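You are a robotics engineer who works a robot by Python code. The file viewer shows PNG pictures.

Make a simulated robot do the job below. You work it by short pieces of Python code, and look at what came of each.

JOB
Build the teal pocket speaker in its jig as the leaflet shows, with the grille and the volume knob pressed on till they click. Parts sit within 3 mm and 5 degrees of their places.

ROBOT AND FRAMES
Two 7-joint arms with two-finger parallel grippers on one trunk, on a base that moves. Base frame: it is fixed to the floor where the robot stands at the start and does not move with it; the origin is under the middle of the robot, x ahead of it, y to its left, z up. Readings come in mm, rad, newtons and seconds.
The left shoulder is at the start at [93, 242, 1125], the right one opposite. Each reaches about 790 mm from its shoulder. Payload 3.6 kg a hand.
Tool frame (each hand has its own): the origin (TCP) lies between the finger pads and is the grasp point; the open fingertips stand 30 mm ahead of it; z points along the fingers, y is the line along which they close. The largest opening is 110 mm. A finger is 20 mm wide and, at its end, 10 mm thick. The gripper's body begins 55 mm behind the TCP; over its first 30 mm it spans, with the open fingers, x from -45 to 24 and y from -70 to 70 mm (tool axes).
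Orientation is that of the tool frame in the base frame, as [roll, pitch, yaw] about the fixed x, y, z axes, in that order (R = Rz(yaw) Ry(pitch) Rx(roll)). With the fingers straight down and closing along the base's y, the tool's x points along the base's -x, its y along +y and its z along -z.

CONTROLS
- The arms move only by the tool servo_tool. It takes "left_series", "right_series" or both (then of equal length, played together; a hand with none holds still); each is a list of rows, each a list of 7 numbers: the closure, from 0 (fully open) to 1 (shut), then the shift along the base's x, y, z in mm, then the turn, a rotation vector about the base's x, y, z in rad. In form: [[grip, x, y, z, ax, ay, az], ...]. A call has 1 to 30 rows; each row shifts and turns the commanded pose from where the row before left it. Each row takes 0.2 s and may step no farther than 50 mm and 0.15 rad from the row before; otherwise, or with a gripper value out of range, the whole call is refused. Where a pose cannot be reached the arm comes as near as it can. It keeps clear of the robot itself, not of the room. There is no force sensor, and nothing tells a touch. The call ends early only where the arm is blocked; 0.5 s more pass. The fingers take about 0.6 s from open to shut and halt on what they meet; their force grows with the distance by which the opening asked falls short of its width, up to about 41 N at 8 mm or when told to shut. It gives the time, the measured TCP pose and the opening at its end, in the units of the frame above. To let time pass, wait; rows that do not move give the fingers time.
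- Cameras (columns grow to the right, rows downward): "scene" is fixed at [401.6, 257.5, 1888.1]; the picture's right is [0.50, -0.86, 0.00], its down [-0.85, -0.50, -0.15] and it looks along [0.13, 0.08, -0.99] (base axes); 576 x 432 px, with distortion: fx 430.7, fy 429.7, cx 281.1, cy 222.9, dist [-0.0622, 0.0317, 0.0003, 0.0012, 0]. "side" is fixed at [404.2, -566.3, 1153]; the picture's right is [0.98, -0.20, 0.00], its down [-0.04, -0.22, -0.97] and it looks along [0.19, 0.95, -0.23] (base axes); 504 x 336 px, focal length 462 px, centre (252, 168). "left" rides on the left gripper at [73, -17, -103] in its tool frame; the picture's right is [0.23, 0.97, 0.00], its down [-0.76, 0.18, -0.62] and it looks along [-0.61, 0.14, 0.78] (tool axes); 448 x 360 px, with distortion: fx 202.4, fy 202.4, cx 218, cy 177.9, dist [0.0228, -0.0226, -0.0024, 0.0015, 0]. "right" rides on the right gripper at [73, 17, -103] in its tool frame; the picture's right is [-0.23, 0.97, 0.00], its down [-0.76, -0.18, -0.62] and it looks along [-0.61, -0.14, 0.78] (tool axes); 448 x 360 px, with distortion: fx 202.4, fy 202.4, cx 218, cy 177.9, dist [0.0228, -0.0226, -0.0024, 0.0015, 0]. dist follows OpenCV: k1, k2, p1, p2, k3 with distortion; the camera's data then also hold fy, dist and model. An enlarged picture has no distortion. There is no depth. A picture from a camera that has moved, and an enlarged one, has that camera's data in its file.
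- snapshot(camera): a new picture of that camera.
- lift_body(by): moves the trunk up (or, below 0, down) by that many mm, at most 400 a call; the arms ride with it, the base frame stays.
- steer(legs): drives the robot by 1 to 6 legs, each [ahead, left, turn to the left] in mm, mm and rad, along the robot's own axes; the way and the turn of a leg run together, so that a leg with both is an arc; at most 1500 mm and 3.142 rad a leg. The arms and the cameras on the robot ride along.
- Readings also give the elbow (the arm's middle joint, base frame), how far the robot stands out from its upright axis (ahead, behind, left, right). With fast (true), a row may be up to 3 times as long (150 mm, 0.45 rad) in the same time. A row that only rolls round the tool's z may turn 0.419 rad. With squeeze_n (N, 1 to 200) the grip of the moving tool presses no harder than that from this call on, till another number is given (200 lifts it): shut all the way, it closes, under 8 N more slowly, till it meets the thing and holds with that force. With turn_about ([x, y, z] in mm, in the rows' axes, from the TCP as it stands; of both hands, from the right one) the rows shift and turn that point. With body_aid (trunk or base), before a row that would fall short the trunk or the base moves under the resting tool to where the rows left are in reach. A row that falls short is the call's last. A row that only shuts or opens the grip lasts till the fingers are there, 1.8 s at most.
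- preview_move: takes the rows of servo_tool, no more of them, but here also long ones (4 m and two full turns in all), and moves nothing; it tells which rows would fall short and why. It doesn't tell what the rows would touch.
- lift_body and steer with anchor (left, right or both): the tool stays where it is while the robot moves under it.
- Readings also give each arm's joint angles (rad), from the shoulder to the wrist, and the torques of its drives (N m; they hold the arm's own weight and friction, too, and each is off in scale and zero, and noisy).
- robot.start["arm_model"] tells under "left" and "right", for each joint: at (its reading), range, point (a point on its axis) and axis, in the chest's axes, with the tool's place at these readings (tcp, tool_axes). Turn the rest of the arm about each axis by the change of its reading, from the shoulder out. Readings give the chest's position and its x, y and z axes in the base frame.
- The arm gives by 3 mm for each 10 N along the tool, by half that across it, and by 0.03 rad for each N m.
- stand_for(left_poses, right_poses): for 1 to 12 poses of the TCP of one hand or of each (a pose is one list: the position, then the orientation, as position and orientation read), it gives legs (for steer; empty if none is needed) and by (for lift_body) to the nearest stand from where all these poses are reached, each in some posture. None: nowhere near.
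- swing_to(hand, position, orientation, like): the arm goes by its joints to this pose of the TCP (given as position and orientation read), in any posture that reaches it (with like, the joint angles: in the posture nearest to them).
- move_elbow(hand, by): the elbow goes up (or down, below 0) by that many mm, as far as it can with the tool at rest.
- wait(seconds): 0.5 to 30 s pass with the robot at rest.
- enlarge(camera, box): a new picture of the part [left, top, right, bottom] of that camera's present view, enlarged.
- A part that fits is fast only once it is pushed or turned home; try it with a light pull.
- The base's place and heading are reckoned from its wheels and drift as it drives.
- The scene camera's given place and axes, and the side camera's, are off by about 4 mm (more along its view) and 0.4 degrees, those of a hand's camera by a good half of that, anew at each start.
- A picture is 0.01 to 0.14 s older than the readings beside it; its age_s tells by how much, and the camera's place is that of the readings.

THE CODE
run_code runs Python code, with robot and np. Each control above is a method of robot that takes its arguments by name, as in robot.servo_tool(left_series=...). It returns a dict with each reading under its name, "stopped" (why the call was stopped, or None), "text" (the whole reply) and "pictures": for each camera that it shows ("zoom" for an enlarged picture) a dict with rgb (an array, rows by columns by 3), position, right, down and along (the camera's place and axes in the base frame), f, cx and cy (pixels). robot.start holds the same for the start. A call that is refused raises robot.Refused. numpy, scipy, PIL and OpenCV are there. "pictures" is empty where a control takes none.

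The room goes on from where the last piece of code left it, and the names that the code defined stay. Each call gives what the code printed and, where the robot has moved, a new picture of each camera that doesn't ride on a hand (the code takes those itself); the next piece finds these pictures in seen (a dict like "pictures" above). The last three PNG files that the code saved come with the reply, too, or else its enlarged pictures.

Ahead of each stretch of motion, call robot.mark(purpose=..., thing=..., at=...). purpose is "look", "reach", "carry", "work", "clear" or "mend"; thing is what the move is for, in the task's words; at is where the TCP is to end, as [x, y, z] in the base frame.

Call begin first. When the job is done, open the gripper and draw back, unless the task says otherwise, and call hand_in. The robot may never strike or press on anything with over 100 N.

Request:
begin()

```text
The code runs in /workdir/runs/start0.
time: 0.0
left_position: [290.1, 374.8, 1112.0]
left_orientation: [3.141, 0.002, 3.14]
left_gripper_width: 109.7
left_joint angles: [0.712, 2.32, -0.176, 2.313, 2.861, -1.724, 0.951]
left_joint torques: [1.17, 4.73, 3.13, -3.63, 0.02, 0.0, 0.02]
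left_elbow: [18.9, 471.2, 1319.1]
right_position: [411.8, 3.5, 1166.9]
right_orientation: [3.141, -0.001, -3.141]
right_gripper_width: 109.9
right_joint angles: [2.435, 0.199, -1.606, 1.583, -1.602, 2.035, -2.421]
right_joint torques: [12.28, 2.74, 6.32, -4.03, 0.11, -0.01, -0.09]
right_elbow: [339.7, -273.1, 1315.6]
trunk travel left (down, up): [-242.0, 521.0]
robot x, y, heading: [2.1, 0.8, 0.003]
stands out: [471.0, 277.0, 551.0, 331.0]
chest position: [74.4, -0.3, 1128.8]
chest axes: [[0.9788, 0.0, -0.2049], [0.0, 1.0, -0.0002], [0.2049, 0.0002, 0.9788]]
at 0 s; pictures: scene, side
```

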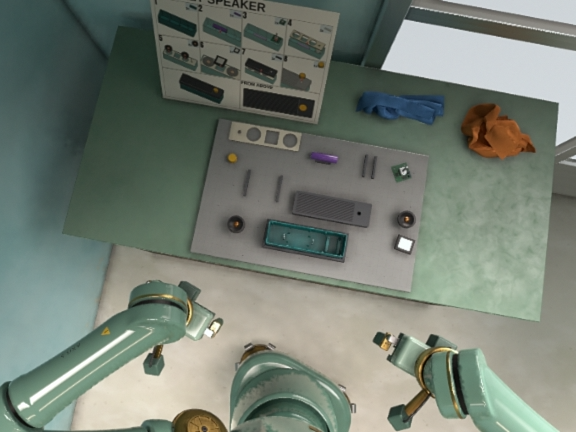

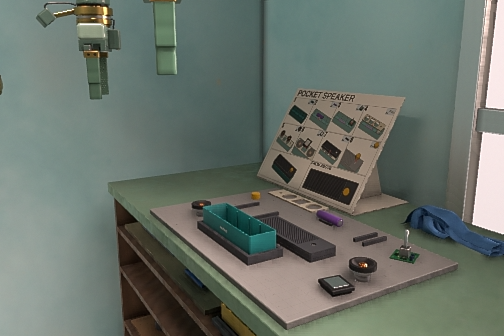

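```python
from PIL import Image
import json
def save(p,name):
    Image.fromarray(np.asarray(p['rgb']).astype(np.uint8)).save(name)
print(robot.start.keys())
print({k:v for k,v in robot.start.items() if k not in('pictures',)})
for k,p in robot.start['pictures'].items():
    print(k,{a:b for a,b in p.items() if a!='rgb'})
r=robot.enlarge(camera='scene',box=[145,0,345,130]); save(r['pictures']['zoom'],'a.png'); print({a:b for a,b in r['pictures']['zoom'].items() if a!='rgb'},r['pictures']['zoom']['rgb'].shape)
r=robot.enlarge(camera='side',box=[255,85,410,215]); save(r['pictures']['zoom'],'b.png')
r=robot.enlarge(camera='scene',box=[185,110,435,295]); save(r['pictures']['zoom'],'c.png')
```

```text
dict_keys(['stopped', 'text', 'time', 'left_position', 'left_orientation', 'left_gripper_width', 'left_joint angles', 'left_joint torques', 'left_elbow', 'right_position', 'right_orientation', 'right_gripper_width', 'right_joint angles', 'right_joint torques', 'right_elbow', 'trunk travel left (down, up)', 'robot x, y, heading', 'stands out', 'chest position', 'chest axes', 'pictures', 'arm_model'])
{'stopped': None, 'text': 'time: 0.0\nleft_position: [290.1, 374.8, 1112.0]\nleft_orientation: [3.141, 0.002, 3.14]\nleft_gripper_width: 109.7\nleft_joint angles: [0.712, 2.32, -0.176, 2.313, 2.861, -1.724, 0.951]\nleft_joint torques: [1.17, 4.73, 3.13, -3.63, 0.02, 0.0, 0.02]\nleft_elbow: [18.9, 471.2, 1319.1]\nright_position: [411.8, 3.5, 1166.9]\nright_orientation: [3.141, -0.001, -3.141]\nright_gripper_width: 109.9\nright_joint angles: [2.435, 0.199, -1.606, 1.583, -1.602, 2.035, -2.421]\nright_joint torques: [12.28, 2.74, 6.32, -4.03, 0.11, -0.01, -0.09]\nright_elbow: [339.7, -273.1, 1315.6]\ntrunk travel left (down, up): [-242.0, 521.0]\nrobot x, y, heading: [2.1, 0.8, 0.003]\nstands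 out: [471.0, 277.0, 551.0, 331.0]\nchest position: [74.4, -0.3, 1128.8]\nchest axes: [[0.9788, 0.0, -0.2049], [0.0, 1.0, -0.0002], [0.2049, 0.0002, 0.9788]]', 'time': 0.0, 'left_position': [290.1, 374.8, 1112.0], 'left_orientation': [3.141, 0.002, 3.14], 'left_gripper_width': 109.7, 'left_joint angles': [0.712, 2.32, -0.176, 2.313, 2.861, -1.724, 0.951], 'left_joint torques': [1.17, 4.73, 3.13, -3.63, 0.02, 0.0, 0.02], 'left_elbow': [18.9, 471.2, 1319.1], 'right_position': [411.8, 3.5, 1166.9], 'right_orientation': [3.141, -0.001, -3.141], 'right_gripper_width': 109.9, 'right_joint angles': [2.435, 0.199, -1.606, 1.583, -1.602, 2.035, -2.421], 'right_joint torques': [12.28, 2.74, 6.32, -4.03, 0.11, -0.01, -0.09], 'right_elbow': [339.7, -273.1, 1315.6], 'trunk travel left (down, up)': [-242.0, 521.0], 'robot x, y, heading': [2.1, 0.8, 0.003], 'stands out': [471.0, 277.0, 551.0, 331.0], 'chest position': [74.4, -0.3, 1128.8], 'chest axes': [[0.9788, 0.0, -0.2049], [0.0, 1.0, -0.0002], [0.2049, 0.0002, 0.9788]], 'arm_model': {'left': {'at': [0.71209, 2.31972, -0.17645, 2.31308, 2.8599, -1.72421, 0.95051], 'range': [[-1.15192, 2.96706], [-0.40143, 2.56563], [-2.56563, 2.56563], [0.03491, 2.51327], [-2.86234, 2.86234], [-2.86234, 2.86234], [-3.00197, 3.00197]], 'point': [[19.4, 173.5, 0.2], [19.4, 241.5, 0.2], [-22.2, 310.1, 48.5], [-95.3, 473.5, 176.9], [-4.5, 454.1, 203.8], [174.1, 374.4, 214.4], [185.5, 374.5, 160.6]], 'axis': [[0.0, -1.0, -0.0002], [0.7567, -0.0001, 0.6538], [0.4451, -0.7323, -0.5153], [0.3385, 0.6704, -0.6603], [-0.9118, 0.407, -0.0542], [-0.7936, -0.5034, 0.3419], [-0.2077, -0.0019, 0.9782]], 'slides': [False, False, False, False, False, False, False], 'tcp': [213.6, 374.7, 28.5], 'tool_axes': [[-0.9782, 0.0013, -0.2077], [0.0009, 1.0, 0.0021], [0.2077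, 0.0019, -0.9782]]}, 'right': {'at': [2.43561, 0.19897, -1.60623, 1.58336, -1.60239, 2.03436, -2.4206], 'range': [[-1.15192, 2.96706], [-0.40143, 2.56563], [-2.56563, 2.56563], [0.03491, 2.51327], [-2.86234, 2.86234], [-2.86234, 2.86234], [-3.00197, 3.00197]], 'point': [[19.4, -173.9, 0.2], [19.5, -241.9, 0.1], [79.0, -260.4, 70.0], [222.3, -275.0, 236.7], [254.4, -189.9, 269.4], [283.2, 2.4, 292.5], [294.5, 2.4, 238.7]], 'axis': [[0.0, -1.0, -0.0002], [0.7612, 0.0001, -0.6485], [0.6357, -0.1978, 0.7462], [-0.7562, 0.0346, 0.6534], [0.147, 0.982, 0.1182], [-0.4576, 0.6507, -0.6059], [0.2041, 0.0006, -0.979]], 'slides': [False, False, False, False, False, False, False], 'tcp': [322.0, 2.5, 106.5], 'tool_axes': [[-0.979, 0.0, -0.2041], [-0.0001, 1.0, 0.0006], [0.2041, 0.0006, -0.979]]}}}
scene {'position': array([ 401.6,  257.5, 1888.1]), 'right': array([ 0.5022, -0.8647,  0.    ]), 'down': array([-0.8547, -0.4964, -0.1516]), 'along': array([ 0.1311,  0.0762, -0.9884]), 'f': 430.7, 'cx': 281.1, 'cy': 222.9, 'fy': 429.7, 'dist': array([-0.0622,  0.0317,  0.0003,  0.0012,  0.    ]), 'model': 'radial', 'age_s': 0.08}
right {'position': array([ 338.3,   20.4, 1269.1]), 'right': array([ 2.265e-01,  9.740e-01, -2.000e-04]), 'down': array([ 0.7615, -0.1769,  0.6236]), 'along': array([ 0.6073, -0.1414, -0.7818]), 'f': 202.4, 'cx': 218.0, 'cy': 177.9, 'fy': 202.4, 'dist': array([ 0.0228, -0.0226, -0.0024,  0.0015,  0.    ]), 'model': 'radial', 'age_s': 0.046}
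left {'position': array([ 214.9,  358.4, 1215.2]), 'right': array([-0.2274,  0.9737,  0.0011]), 'down': array([0.7604, 0.1769, 0.6248]), 'along': array([ 0.6083,  0.143 , -0.7808]), 'f': 202.4, 'cx': 218.0, 'cy': 177.9, 'fy': 202.4, 'dist': array([ 0.0228, -0.0226, -0.0024,  0.0015,  0.    ]), 'model': 'radial', 'age_s': 0.031}
side {'position': array([ 404.2, -566.3, 1153. ]), 'right': array([ 0.9807, -0.1955,  0.    ]), 'down': array([-0.0447, -0.2243, -0.9735]), 'along': array([ 0.1903,  0.9547, -0.2287]), 'f': 461.6, 'cx': 252.0, 'cy': 168.0, 'age_s': 0.039}
{'position': array([ 401.6,  257.5, 1888.1]), 'right': array([ 0.5022, -0.8647,  0.    ]), 'down': array([-0.8547, -0.4964, -0.1516]), 'along': array([ 0.1311,  0.0762, -0.9884]), 'f': 1216.2, 'cx': 392.9, 'cy': 653.3, 'age_s': 0.08} (435, 576, 3)
at 0 s; pictures: a.png, b.png, c.png
```

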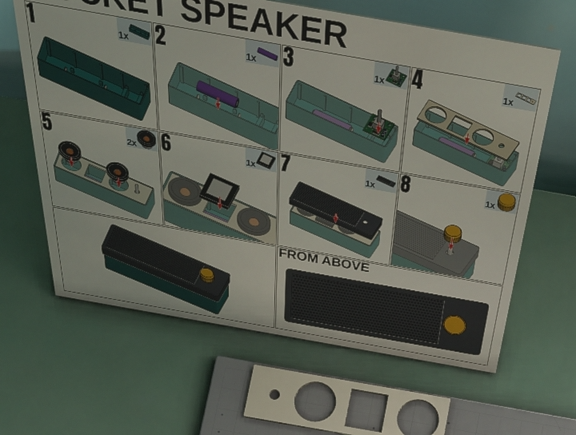

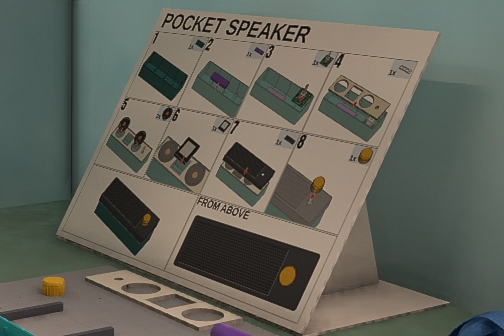

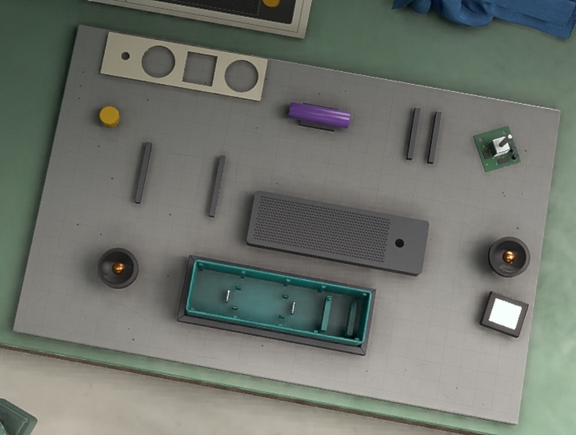

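```python
def zoom(cam,box,name=None,up=1):
    r=robot.enlarge(camera=cam,box=box); p=r['pictures']['zoom']
    if name:
        im=Image.fromarray(np.asarray(p['rgb']).astype(np.uint8))
        if up!=1: im=im.resize((int(im.width*up),int(im.height*up)),Image.LANCZOS)
        im.save(name)
    return p
zoom('scene',[150,0,246,72],'a.png',2)
zoom('scene',[236,10,332,82],'b.png',2)
zoom('scene',[155,55,330,125],'c.png',2)
```

```text
at 0 s; pictures: a.png, b.png, c.png
```

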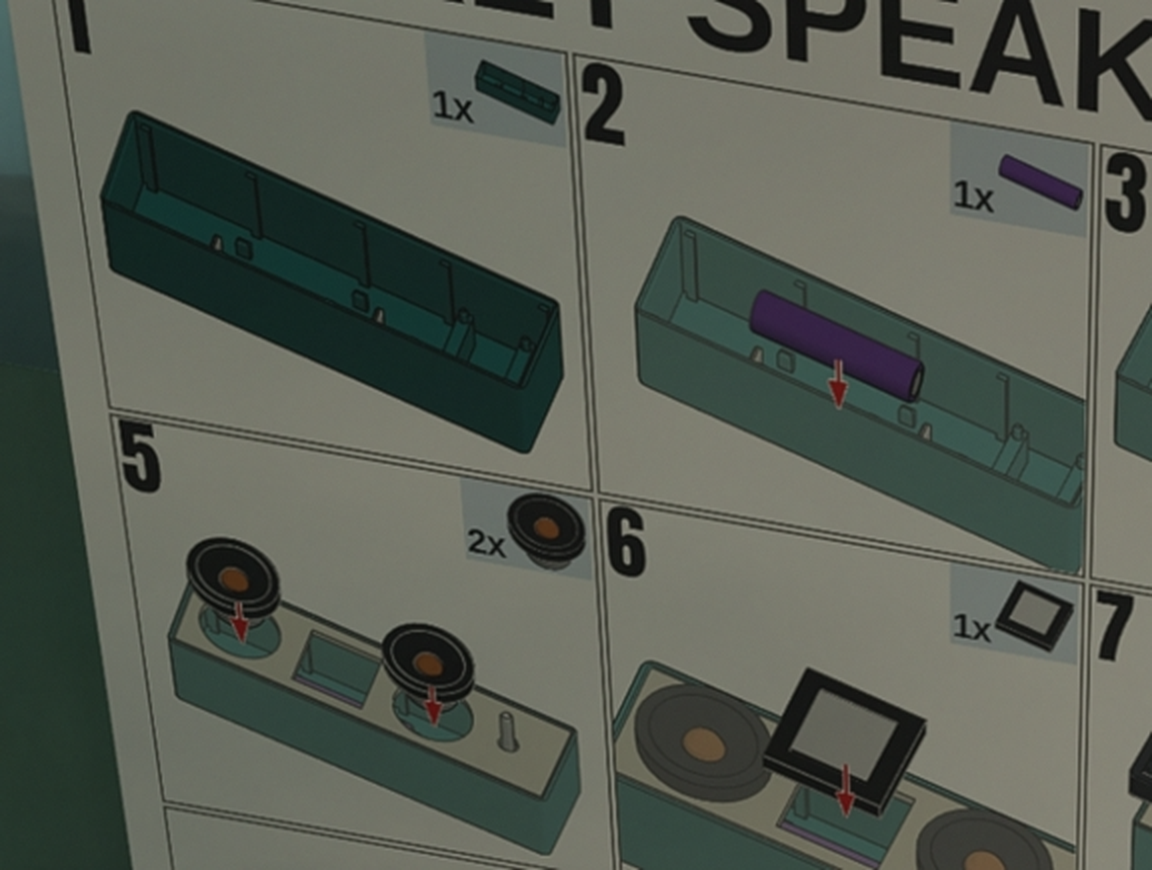

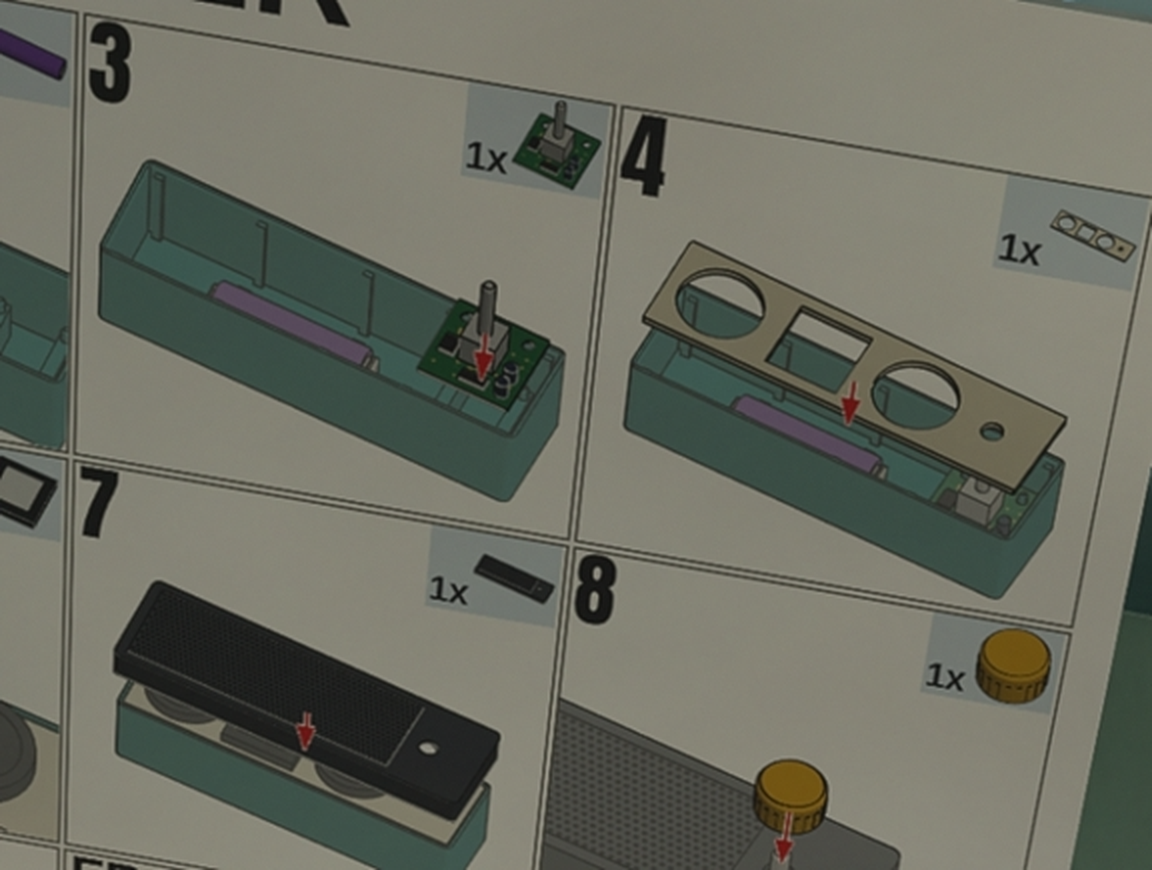

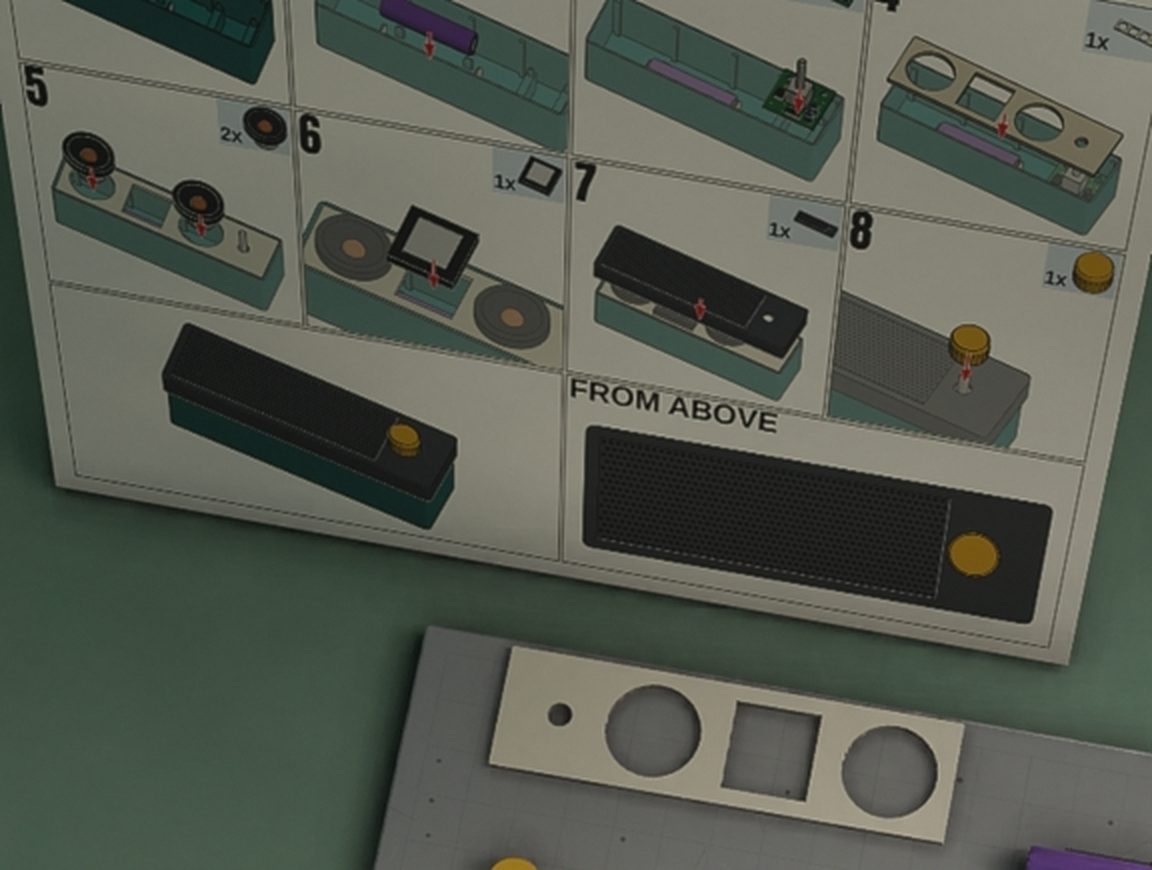

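```python
zoom('scene',[258,205,354,277],'a.png',2)
zoom('side',[190,195,290,270],'b.png',2)
zoom('side',[300,205,440,305],'c.png',2)
```

```text
at 0 s; pictures: a.png, b.png, c.png
```

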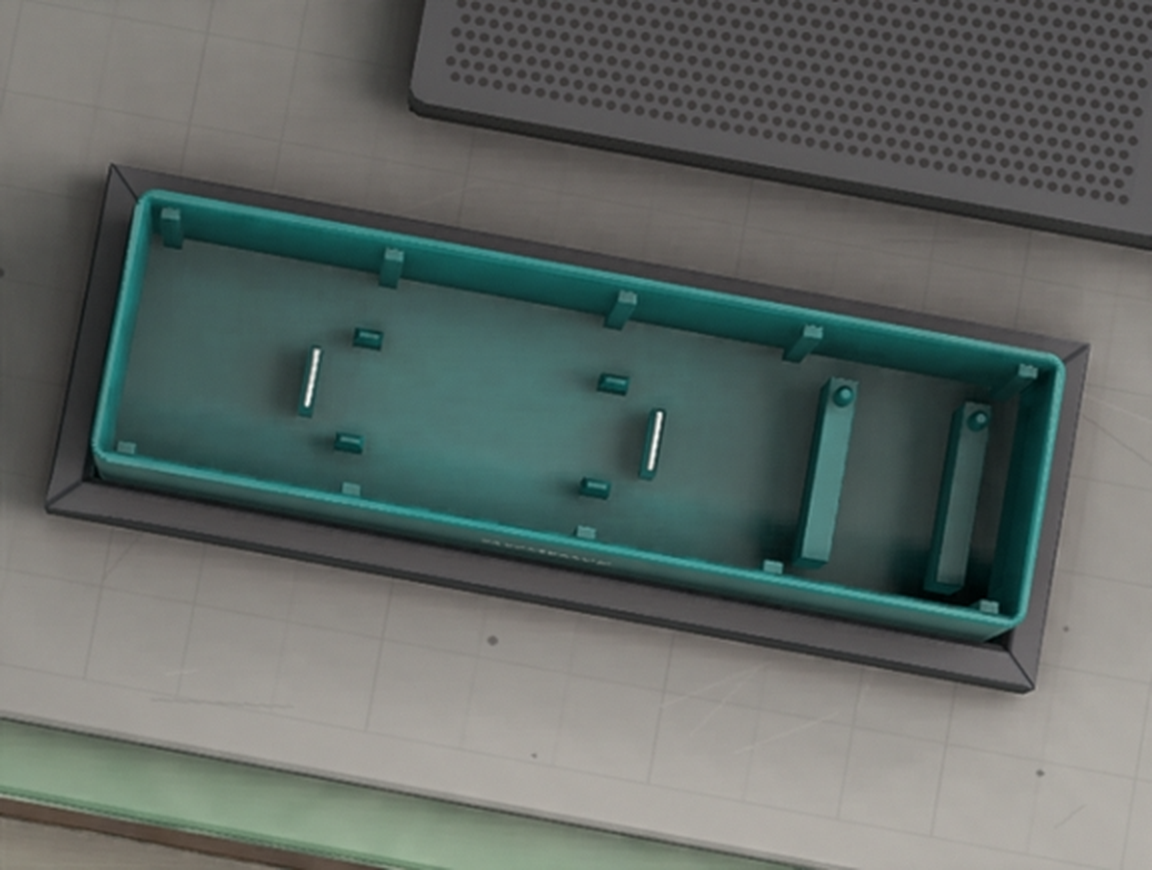

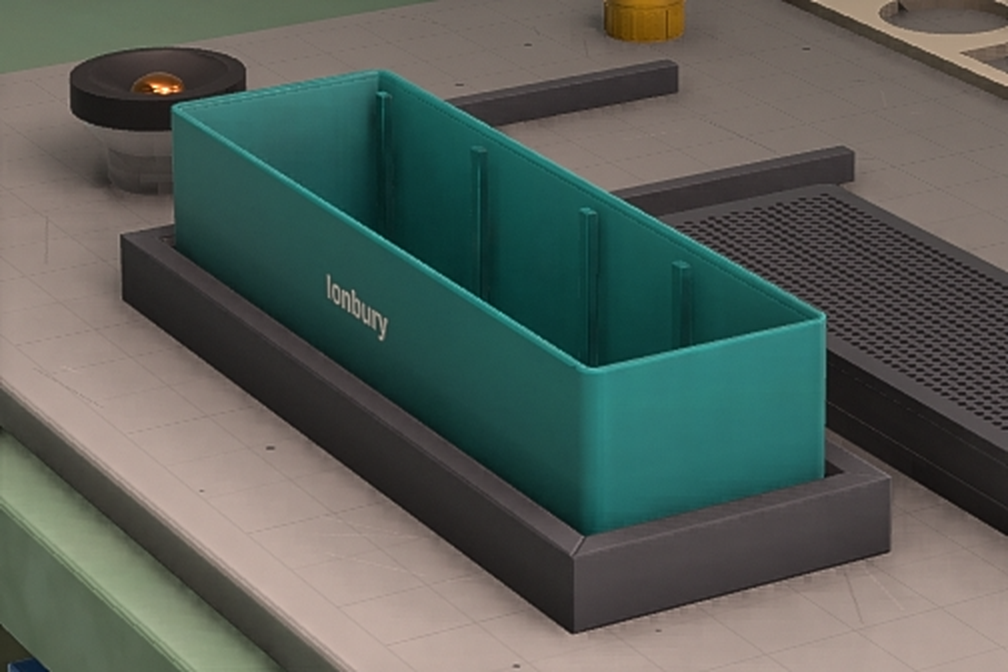

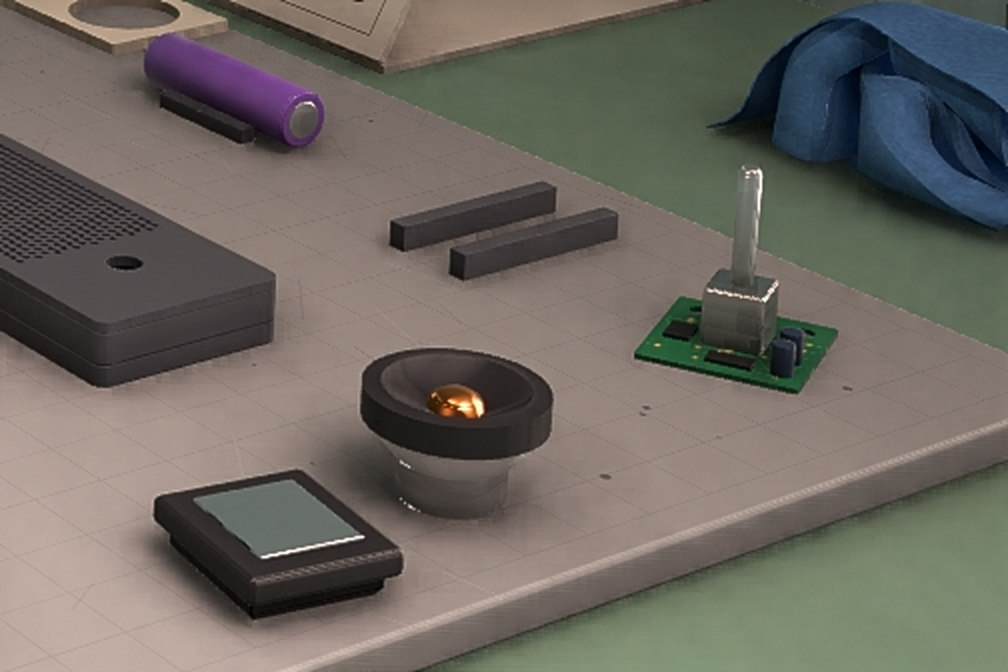

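```python
zoom('scene',[350,140,430,200],'a.png',2)
zoom('scene',[360,200,440,260],'b.png',2)
zoom('side',[240,175,350,250],'c.png',2)
```

```text
at 0 s; pictures: a.png, b.png, c.png
```

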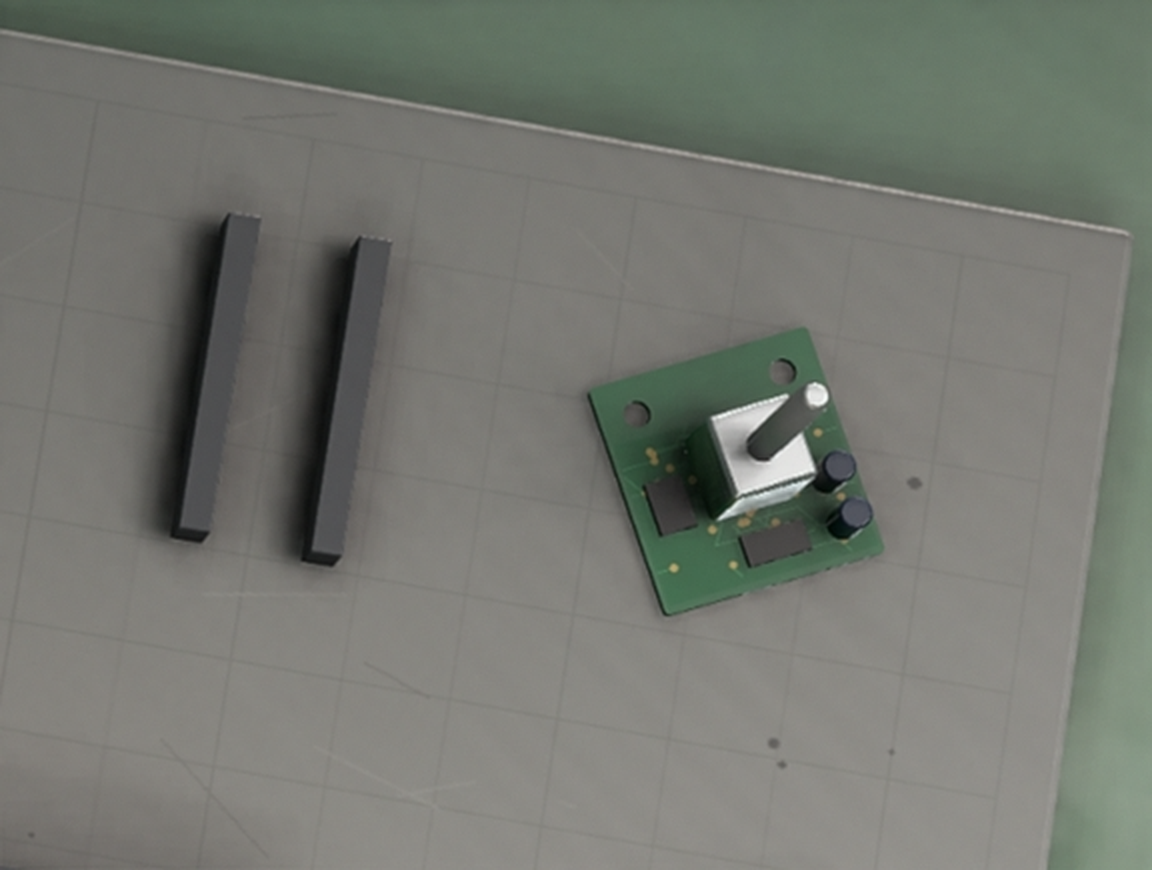

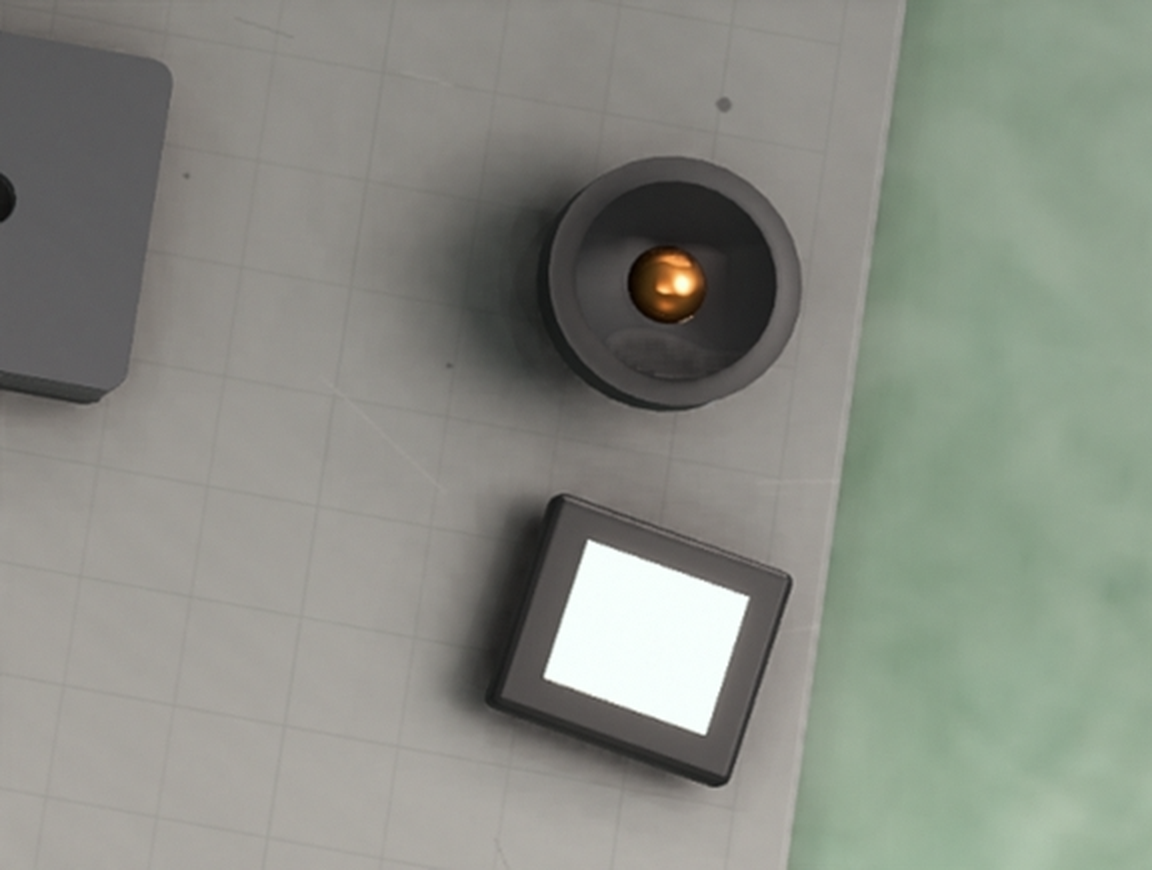

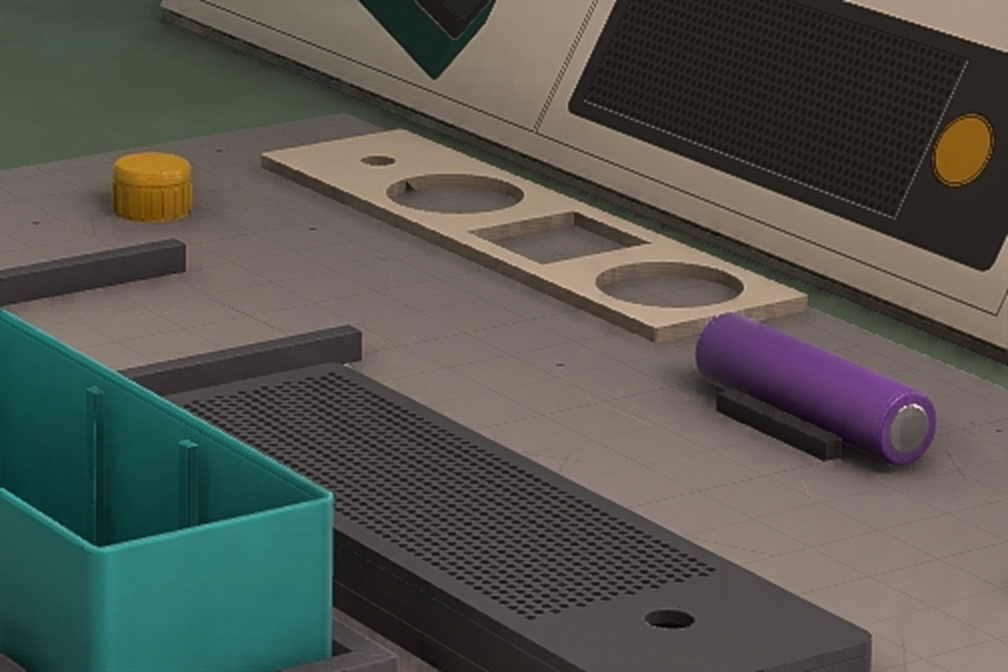

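```python
zoom('scene',[218,110,314,182],'a.png',2)
zoom('side',[258,180,342,236],'b.png',2)
a=robot.snapshot(camera='left')['pictures']['left']; b=robot.snapshot(camera='right')['pictures']['right']
im=np.concatenate([a['rgb'],b['rgb']],1)
Image.fromarray(im.astype(np.uint8)).resize((1792,720),Image.LANCZOS).save('c.png')
```

```text
at 0 s; pictures: a.png, b.png, c.png
```

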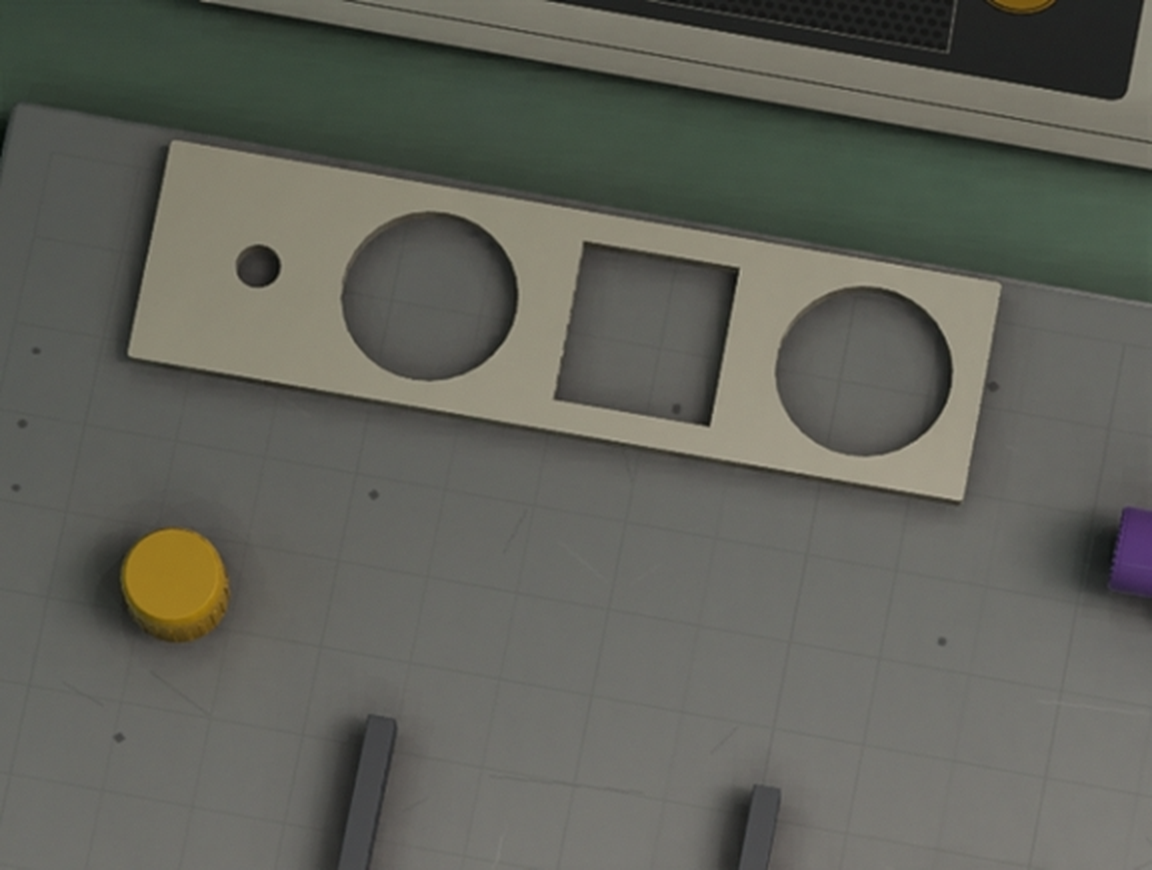

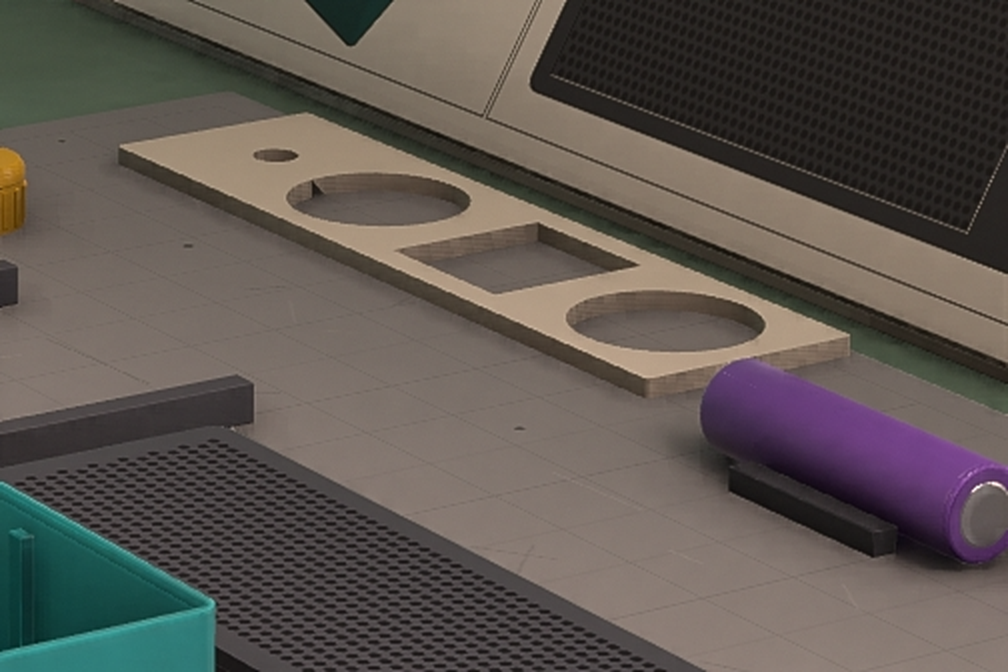

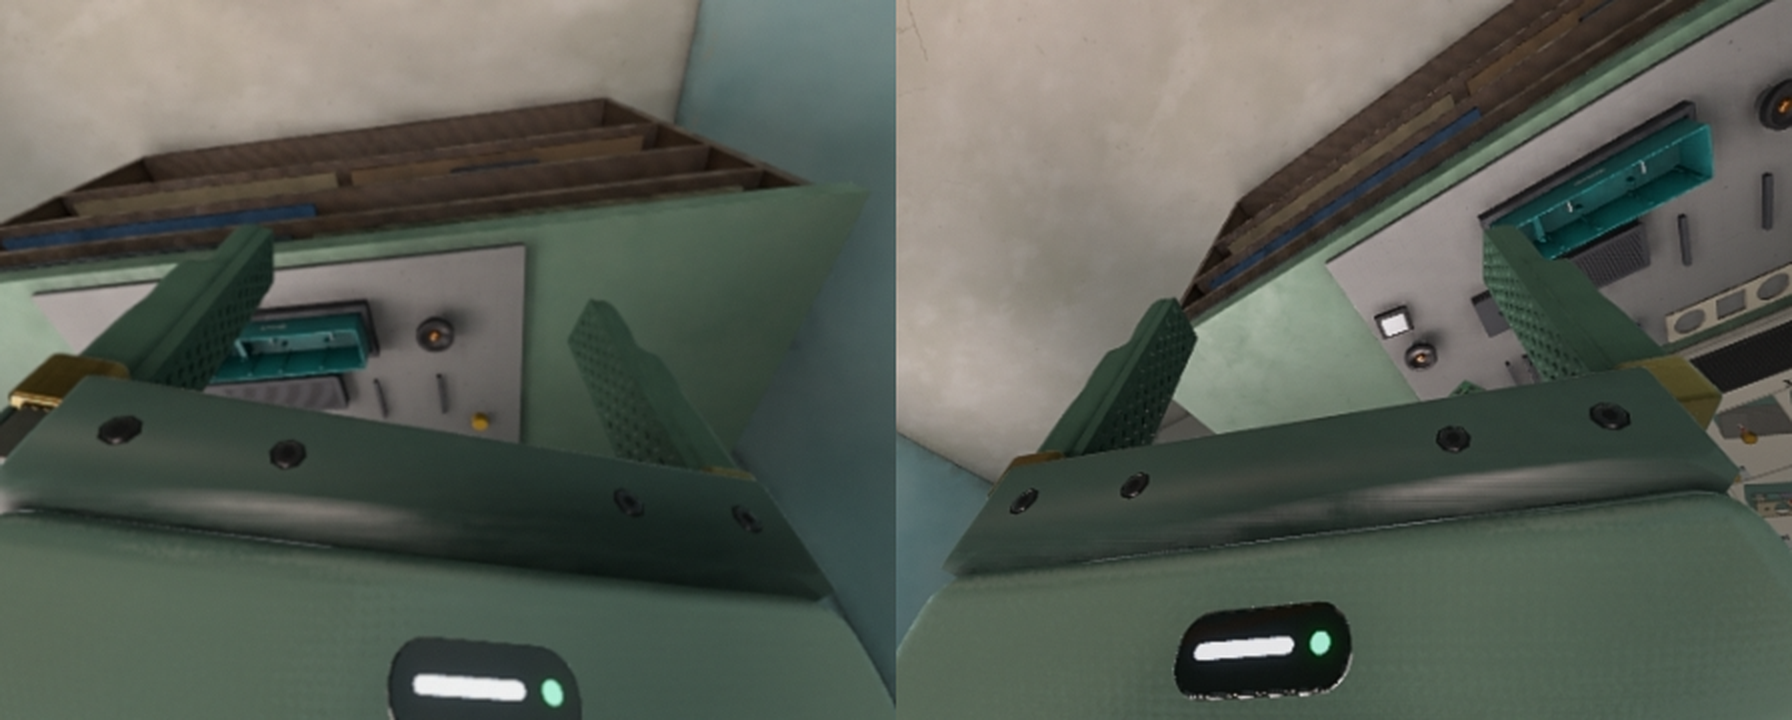

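```python
import cv2
from scipy.spatial.transform import Rotation as Rot
from scipy.optimize import least_squares
np.set_printoptions(precision=2,suppress=True,linewidth=160)
def camR(p):
    M=np.stack([p['right'],p['down'],p['along']],1); U,S,Vt=np.linalg.svd(M); return U@Vt
def nray(p,u,v,up=1):
    u=u/up; v=v/up
    if 'dist' in p and p['dist'] is not None:
        K=np.array([[p['f'],0,p['cx']],[0,p.get('fy',p['f']),p['cy']],[0,0,1.]])
        x=cv2.undistortPoints(np.array([[[u,v]]],float),K,np.array(p['dist'],float))[0,0]
    else: x=np.array([(u-p['cx'])/p['f'],(v-p['cy'])/p['f']])
    return np.array([x[0],x[1],1.])
def ray(p,u,v,up=1):
    d=camR(p)@nray(p,u,v,up); return np.array(p['position'],float),d/np.linalg.norm(d)
def tri(rays):
    A=np.zeros((3,3));b=np.zeros(3)
    for o,d in rays:
        M=np.eye(3)-np.outer(d,d);A+=M;b+=M@o
    X=np.linalg.solve(A,b)
    return X,[np.linalg.norm(np.cross(X-o,d)) for o,d in rays]
def onz(r,z):
    o,d=r; return o+d*(z-o[2])/d[2]
Z={}
Z['sc_box']=zoom('scene',[258,205,354,277]); Z['sd_box']=zoom('side',[190,195,290,270])
Z['sd_r']=zoom('side',[300,205,440,305]); Z['sc_pcb']=zoom('scene',[350,140,430,200]); Z['sc_drv']=zoom('scene',[360,200,440,260])
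Z['sd_mid']=zoom('side',[240,175,350,250]); Z['sc_baf']=zoom('scene',[218,110,314,182]); Z['sd_baf']=zoom('side',[258,180,342,236])
pairs={
'jig_nn':(('sc_box',1034,688),('sd_box',574,556)),
'jig_pn':(('sc_box',1089,345),('sd_box',890,477)),
'jig_np':(('sc_box',47,511),('sd_box',121,235)),
'spot1':(('sc_box',492,640),('sd_box',270,448)),
'spot2':(('sc_box',534,755),('sd_box',202,491)),
'spot3':(('sc_box',1040,773),('sd_box',516,666)),
'spot4':(('sc_box',1066,629),('sd_box',658,631)),
'spot5':(('sc_pcb',914,483),('sd_r',847,388)),
'spot6':(('sc_pcb',773,743),('sd_r',646,408)),
'spot7':(('sc_drv',724,104),('sd_r',605,477)),
'spot8':(('sc_baf',942,641),('sd_baf',519,428)),
'spot9':(('sc_baf',374,494),('sd_baf',188,245)),
'baf1':(('sc_baf',128,356),('sd_baf',119,146)),
'baf2':(('sc_baf',171,141),('sd_baf',309,112)),
'baf3':(('sc_baf',1001,284),('sd_baf',850,336)),
'baf4':(('sc_baf',962,500),('sd_baf',648,379)),
'shaft':(('sc_pcb',816,395),('sd_r',751,170)),
'knobtop':(('sc_baf',173,577),('sd_mid',152,163)),
'rib1':(('sc_box',171,214),('sd_box',384,93)),
'rib2':(('sc_box',394,254),('sd_box',479,148)),
'rib3':(('sc_box',627,296),('sd_box',589,210)),
'rib4':(('sc_box',813,331),('sd_box',681,263)),
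}
for k,v in pairs.items():
    X,e=tri([ray(Z[a],u,w,2) for a,u,w in v]); print(k,X,np.array(e))
```

```text
jig_nn [538.44 155.16 823.74] [2.23 2.23]
jig_pn [606.91 179.46 823.88] [2.63 2.63]
jig_np [467.98 349.55 824.88] [2.42 2.42]
spot1 [492.01 256.72 808.05] [1.99 1.99]
spot2 [475.58 237.26 807.83] [1.94 1.94]
spot3 [525.4  144.04 807.5 ] [1.99 1.99]
spot4 [554.63 153.73 807.43] [2.19 2.19]
spot5 [834.73 106.88 807.64] [3.69 3.69]
spot6 [778.68 106.8  807.39] [3.38 3.38]
spot7 [750.78  73.66 807.14] [3.15 3.15]
spot8 [704.34 384.8  808.67] [3.03 3.03]
spot9 [670.73 508.48 809.18] [3.01 3.01]
baf1 [670.01 569.98 813.11] [3.35 3.35]
baf2 [717.25 587.19 813.26] [3.75 3.75]
baf3 [780.14 413.17 812.66] [3.39 3.39]
baf4 [733.2  396.25 812.59] [3.3 3.3]
shaft [820.04 135.95 857.77] [3.46 3.46]
knobtop [629.78 533.08 823.29] [3.11 3.11]
rib1 [530.99 355.93 853.39] [2.41 2.41]
rib2 [546.54 312.68 853.04] [2.29 2.29]
rib3 [562.98 267.5  852.73] [2.43 2.43]
rib4 [575.6  231.38 852.7 ] [2.36 2.36]
at 0 s; pictures: 023_zoom.png, 024_zoom.png, 025_zoom.png
```

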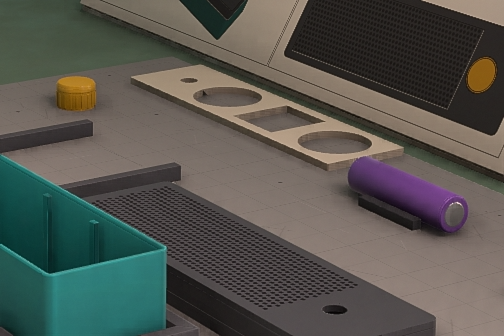

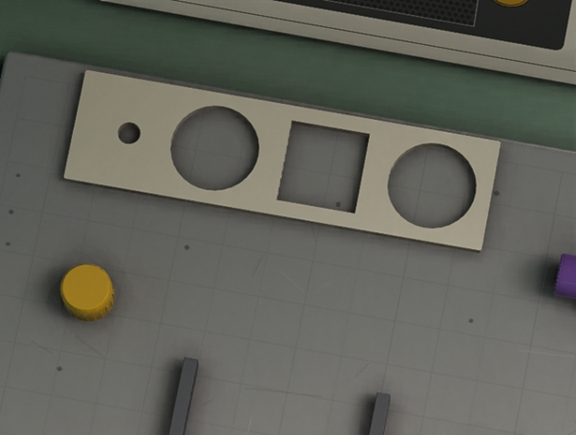

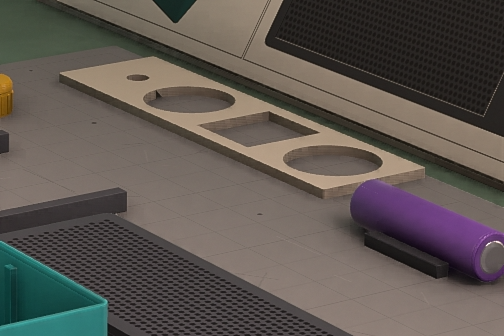

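```python
Z['sd_g']=zoom('side',[30,0,200,113],'a.png',2)
Z['sc_gl']=zoom('scene',[150,275,246,347],'b.png',2)
Z['sc_gr']=zoom('scene',[360,315,456,387],'c.png',2)
def proj(p,X):
    X=np.atleast_2d(X); c=(X-p['position'])@camR(p)
    x=c[:,0]/c[:,2]; y=c[:,1]/c[:,2]
    if 'dist' in p and p['dist'] is not None:
        k1,k2,p1,p2,k3=p['dist']; r2=x*x+y*y; s=1+k1*r2+k2*r2**2+k3*r2**3
        x,y=x*s+2*p1*x*y+p2*(r2+2*x*x), y*s+p1*(r2+2*y*y)+2*p2*x*y
    return np.stack([x*p['f']+p['cx'],y*p.get('fy',p['f'])+p['cy']],1)
for h in('left','right'):
    P=np.array(robot.start[h+'_position'])
    pts=[P+[0,55,-30],P+[0,-55,-30],P]
    for k in('sd_g','sc_gl','sc_gr'): print(h,k,proj(Z[k],pts).ravel()*2)
```

```text
left sd_g [428.86 564.34 387.99 590.71 402.61 483.3 ]
left sc_gl [255.14 227.8  856.44 590.   514.75 417.45]
left sc_gr [-2226.7   -248.64 -1630.97   110.21 -1969.49   -60.75]
right sd_g [794.68 428.46 802.86 444.37 791.83 281.17]
right sc_gl [2804.93  807.75 3491.48 1210.18 3213.61 1043.82]
right sc_gr [299.45 325.93 979.64 724.64 704.34 559.82]
at 0 s; pictures: a.png, b.png, c.png
```

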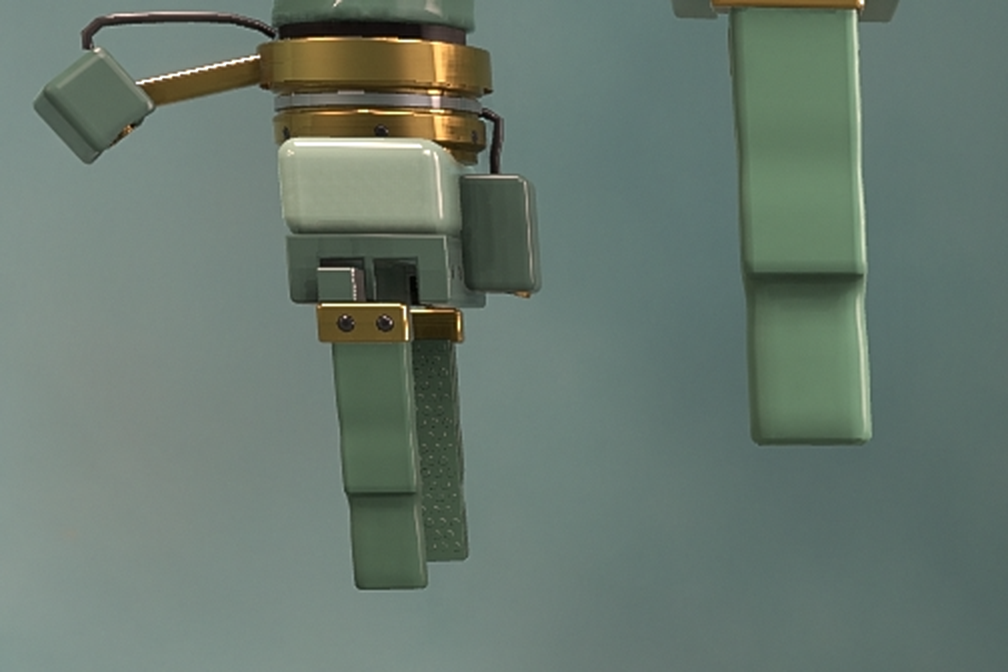

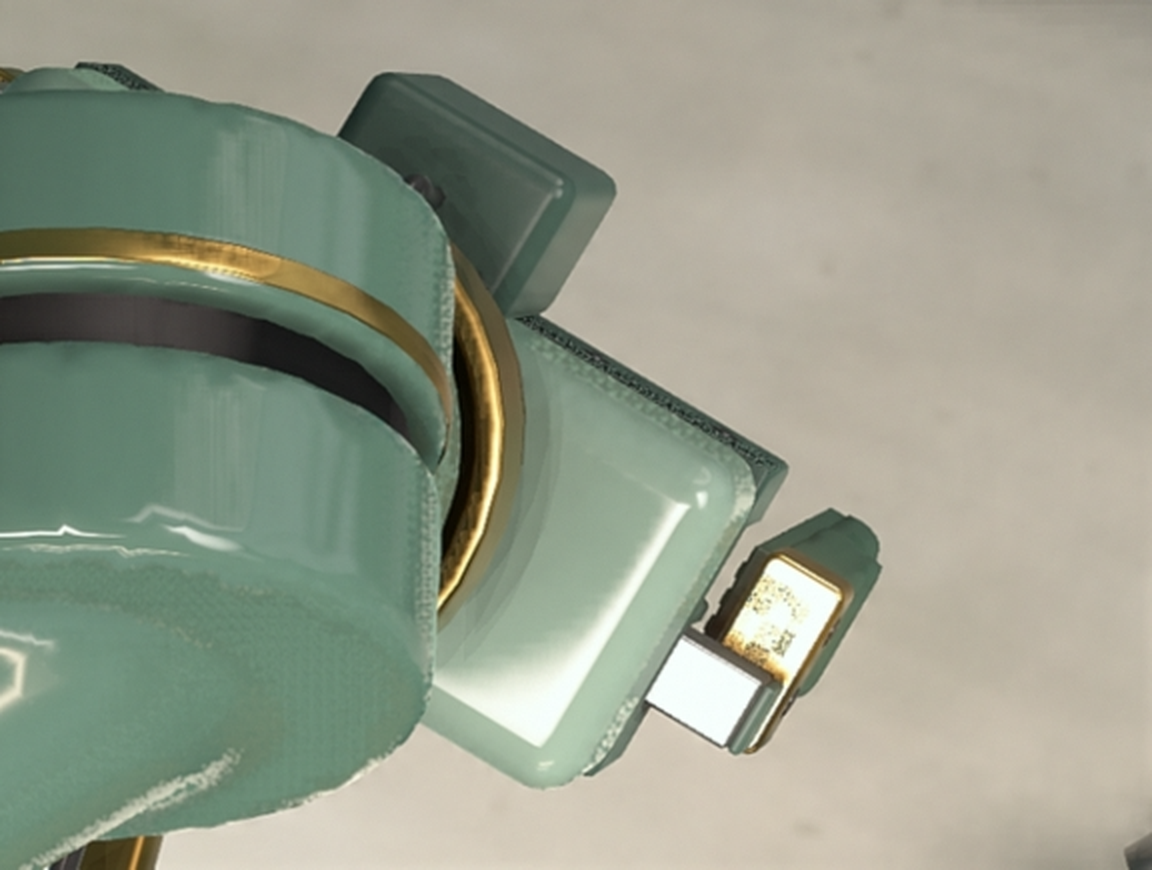

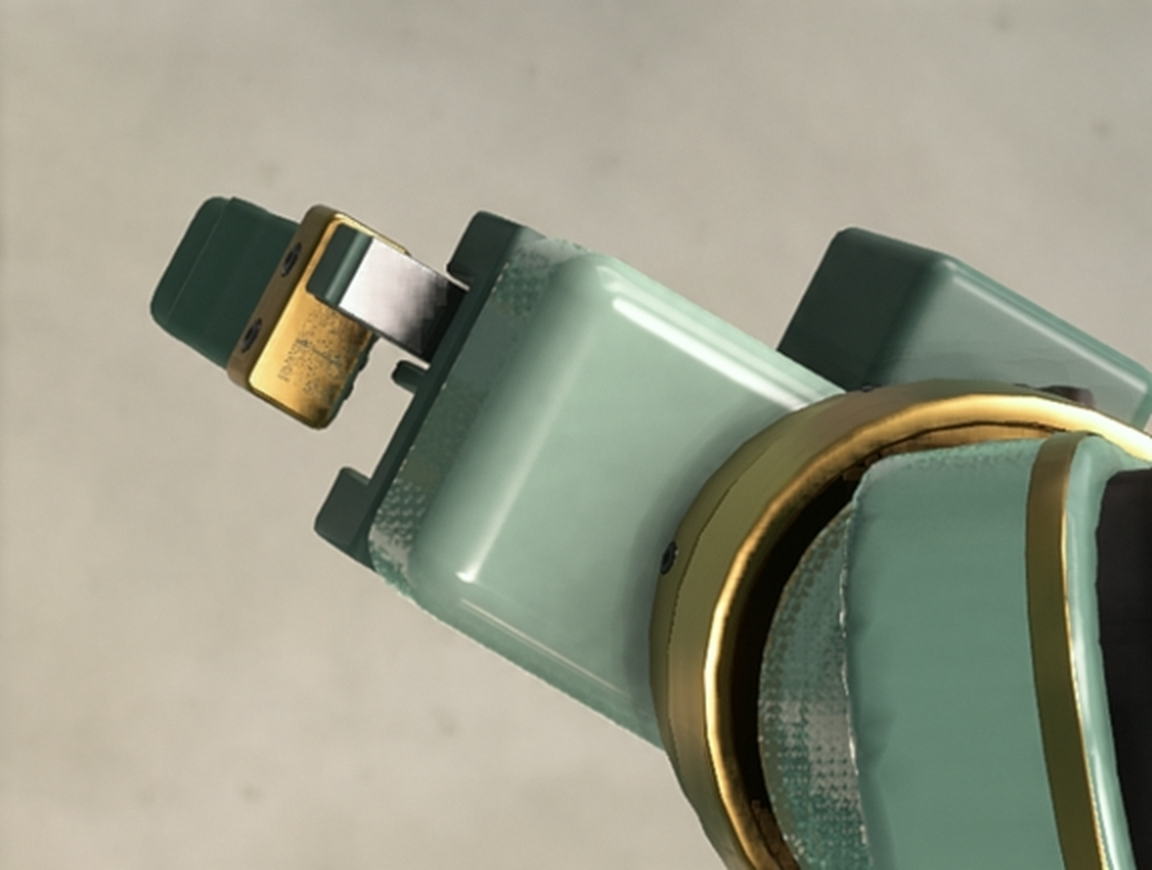

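```python
def Rdown(yaw):  # tool frame, fingers down; yaw=0 : tool x=-X, y=+Y
    return Rot.from_euler('z',yaw).as_matrix()@np.diag([-1.,1,-1])
def rpy(R): return Rot.from_matrix(R).as_euler('xyz').tolist()
def pose(p,yawdeg): return [float(x) for x in p]+rpy(Rdown(np.radians(yawdeg)))
for k,(a,u,v,z) in {'drvR':('sc_drv',675,281,832),'rad':('sc_drv',646,637,820),'box':('sc_box',578,408,857)}.items(): print(k,onz(ray(Z[a],u,v,2),z))
sc=robot.start['pictures']['scene']
for k,(u,v,z) in {'drvL':(236,224,832),'bat':(323.5,157.5,817),'grille':(332,209,822)}.items(): print(k,onz(ray(sc,u,v),z))
Lp=[pose([755,340,840],-70),pose([535,275,845],-70),pose([735,460,840],20),pose([630,533,840],20),pose([480,440,850],20),pose([630,235,845],-70),pose([560,190,900],20)]
Rp=[pose([820,136,850],20),pose([710,75,850],20),pose([650,55,845],20),pose([560,190,860],20),pose([520,320,890],20)]
for nm,kw in(('left all',dict(left_poses=Lp+Rp)),('split',dict(left_poses=Lp,right_poses=Rp)),('leftonly',dict(left_poses=Lp))):
    try:
        r=robot.stand_for(**kw); print(nm,r['text'])
    except Exception as e: print(nm,e)
Z['l0']=zoom('left',[0,40,224,220],'a.png',2)
Z['l1']=zoom('left',[224,80,448,260],'b.png',2)
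```

```text
drvR [707.47  71.85 832.  ]
rad [652.4   44.86 820.  ]
box [535.16 265.09 857.  ]
drvL [483.06 434.31 832.  ]
bat [746.64 331.42 817.  ]
grille [638.07 246.66 822.  ]
left all legs: [[150.0, -75.0, 0.0]]
by: -200.0
split legs: [[225.0, 150.0, 0.0], [0.0, 0.0, 0.262]]
by: 0.0
leftonly legs: [[150.0, 0.0, 0.0]]
by: -100.0
at 0 s; pictures: scene, side, a.png, b.png
```

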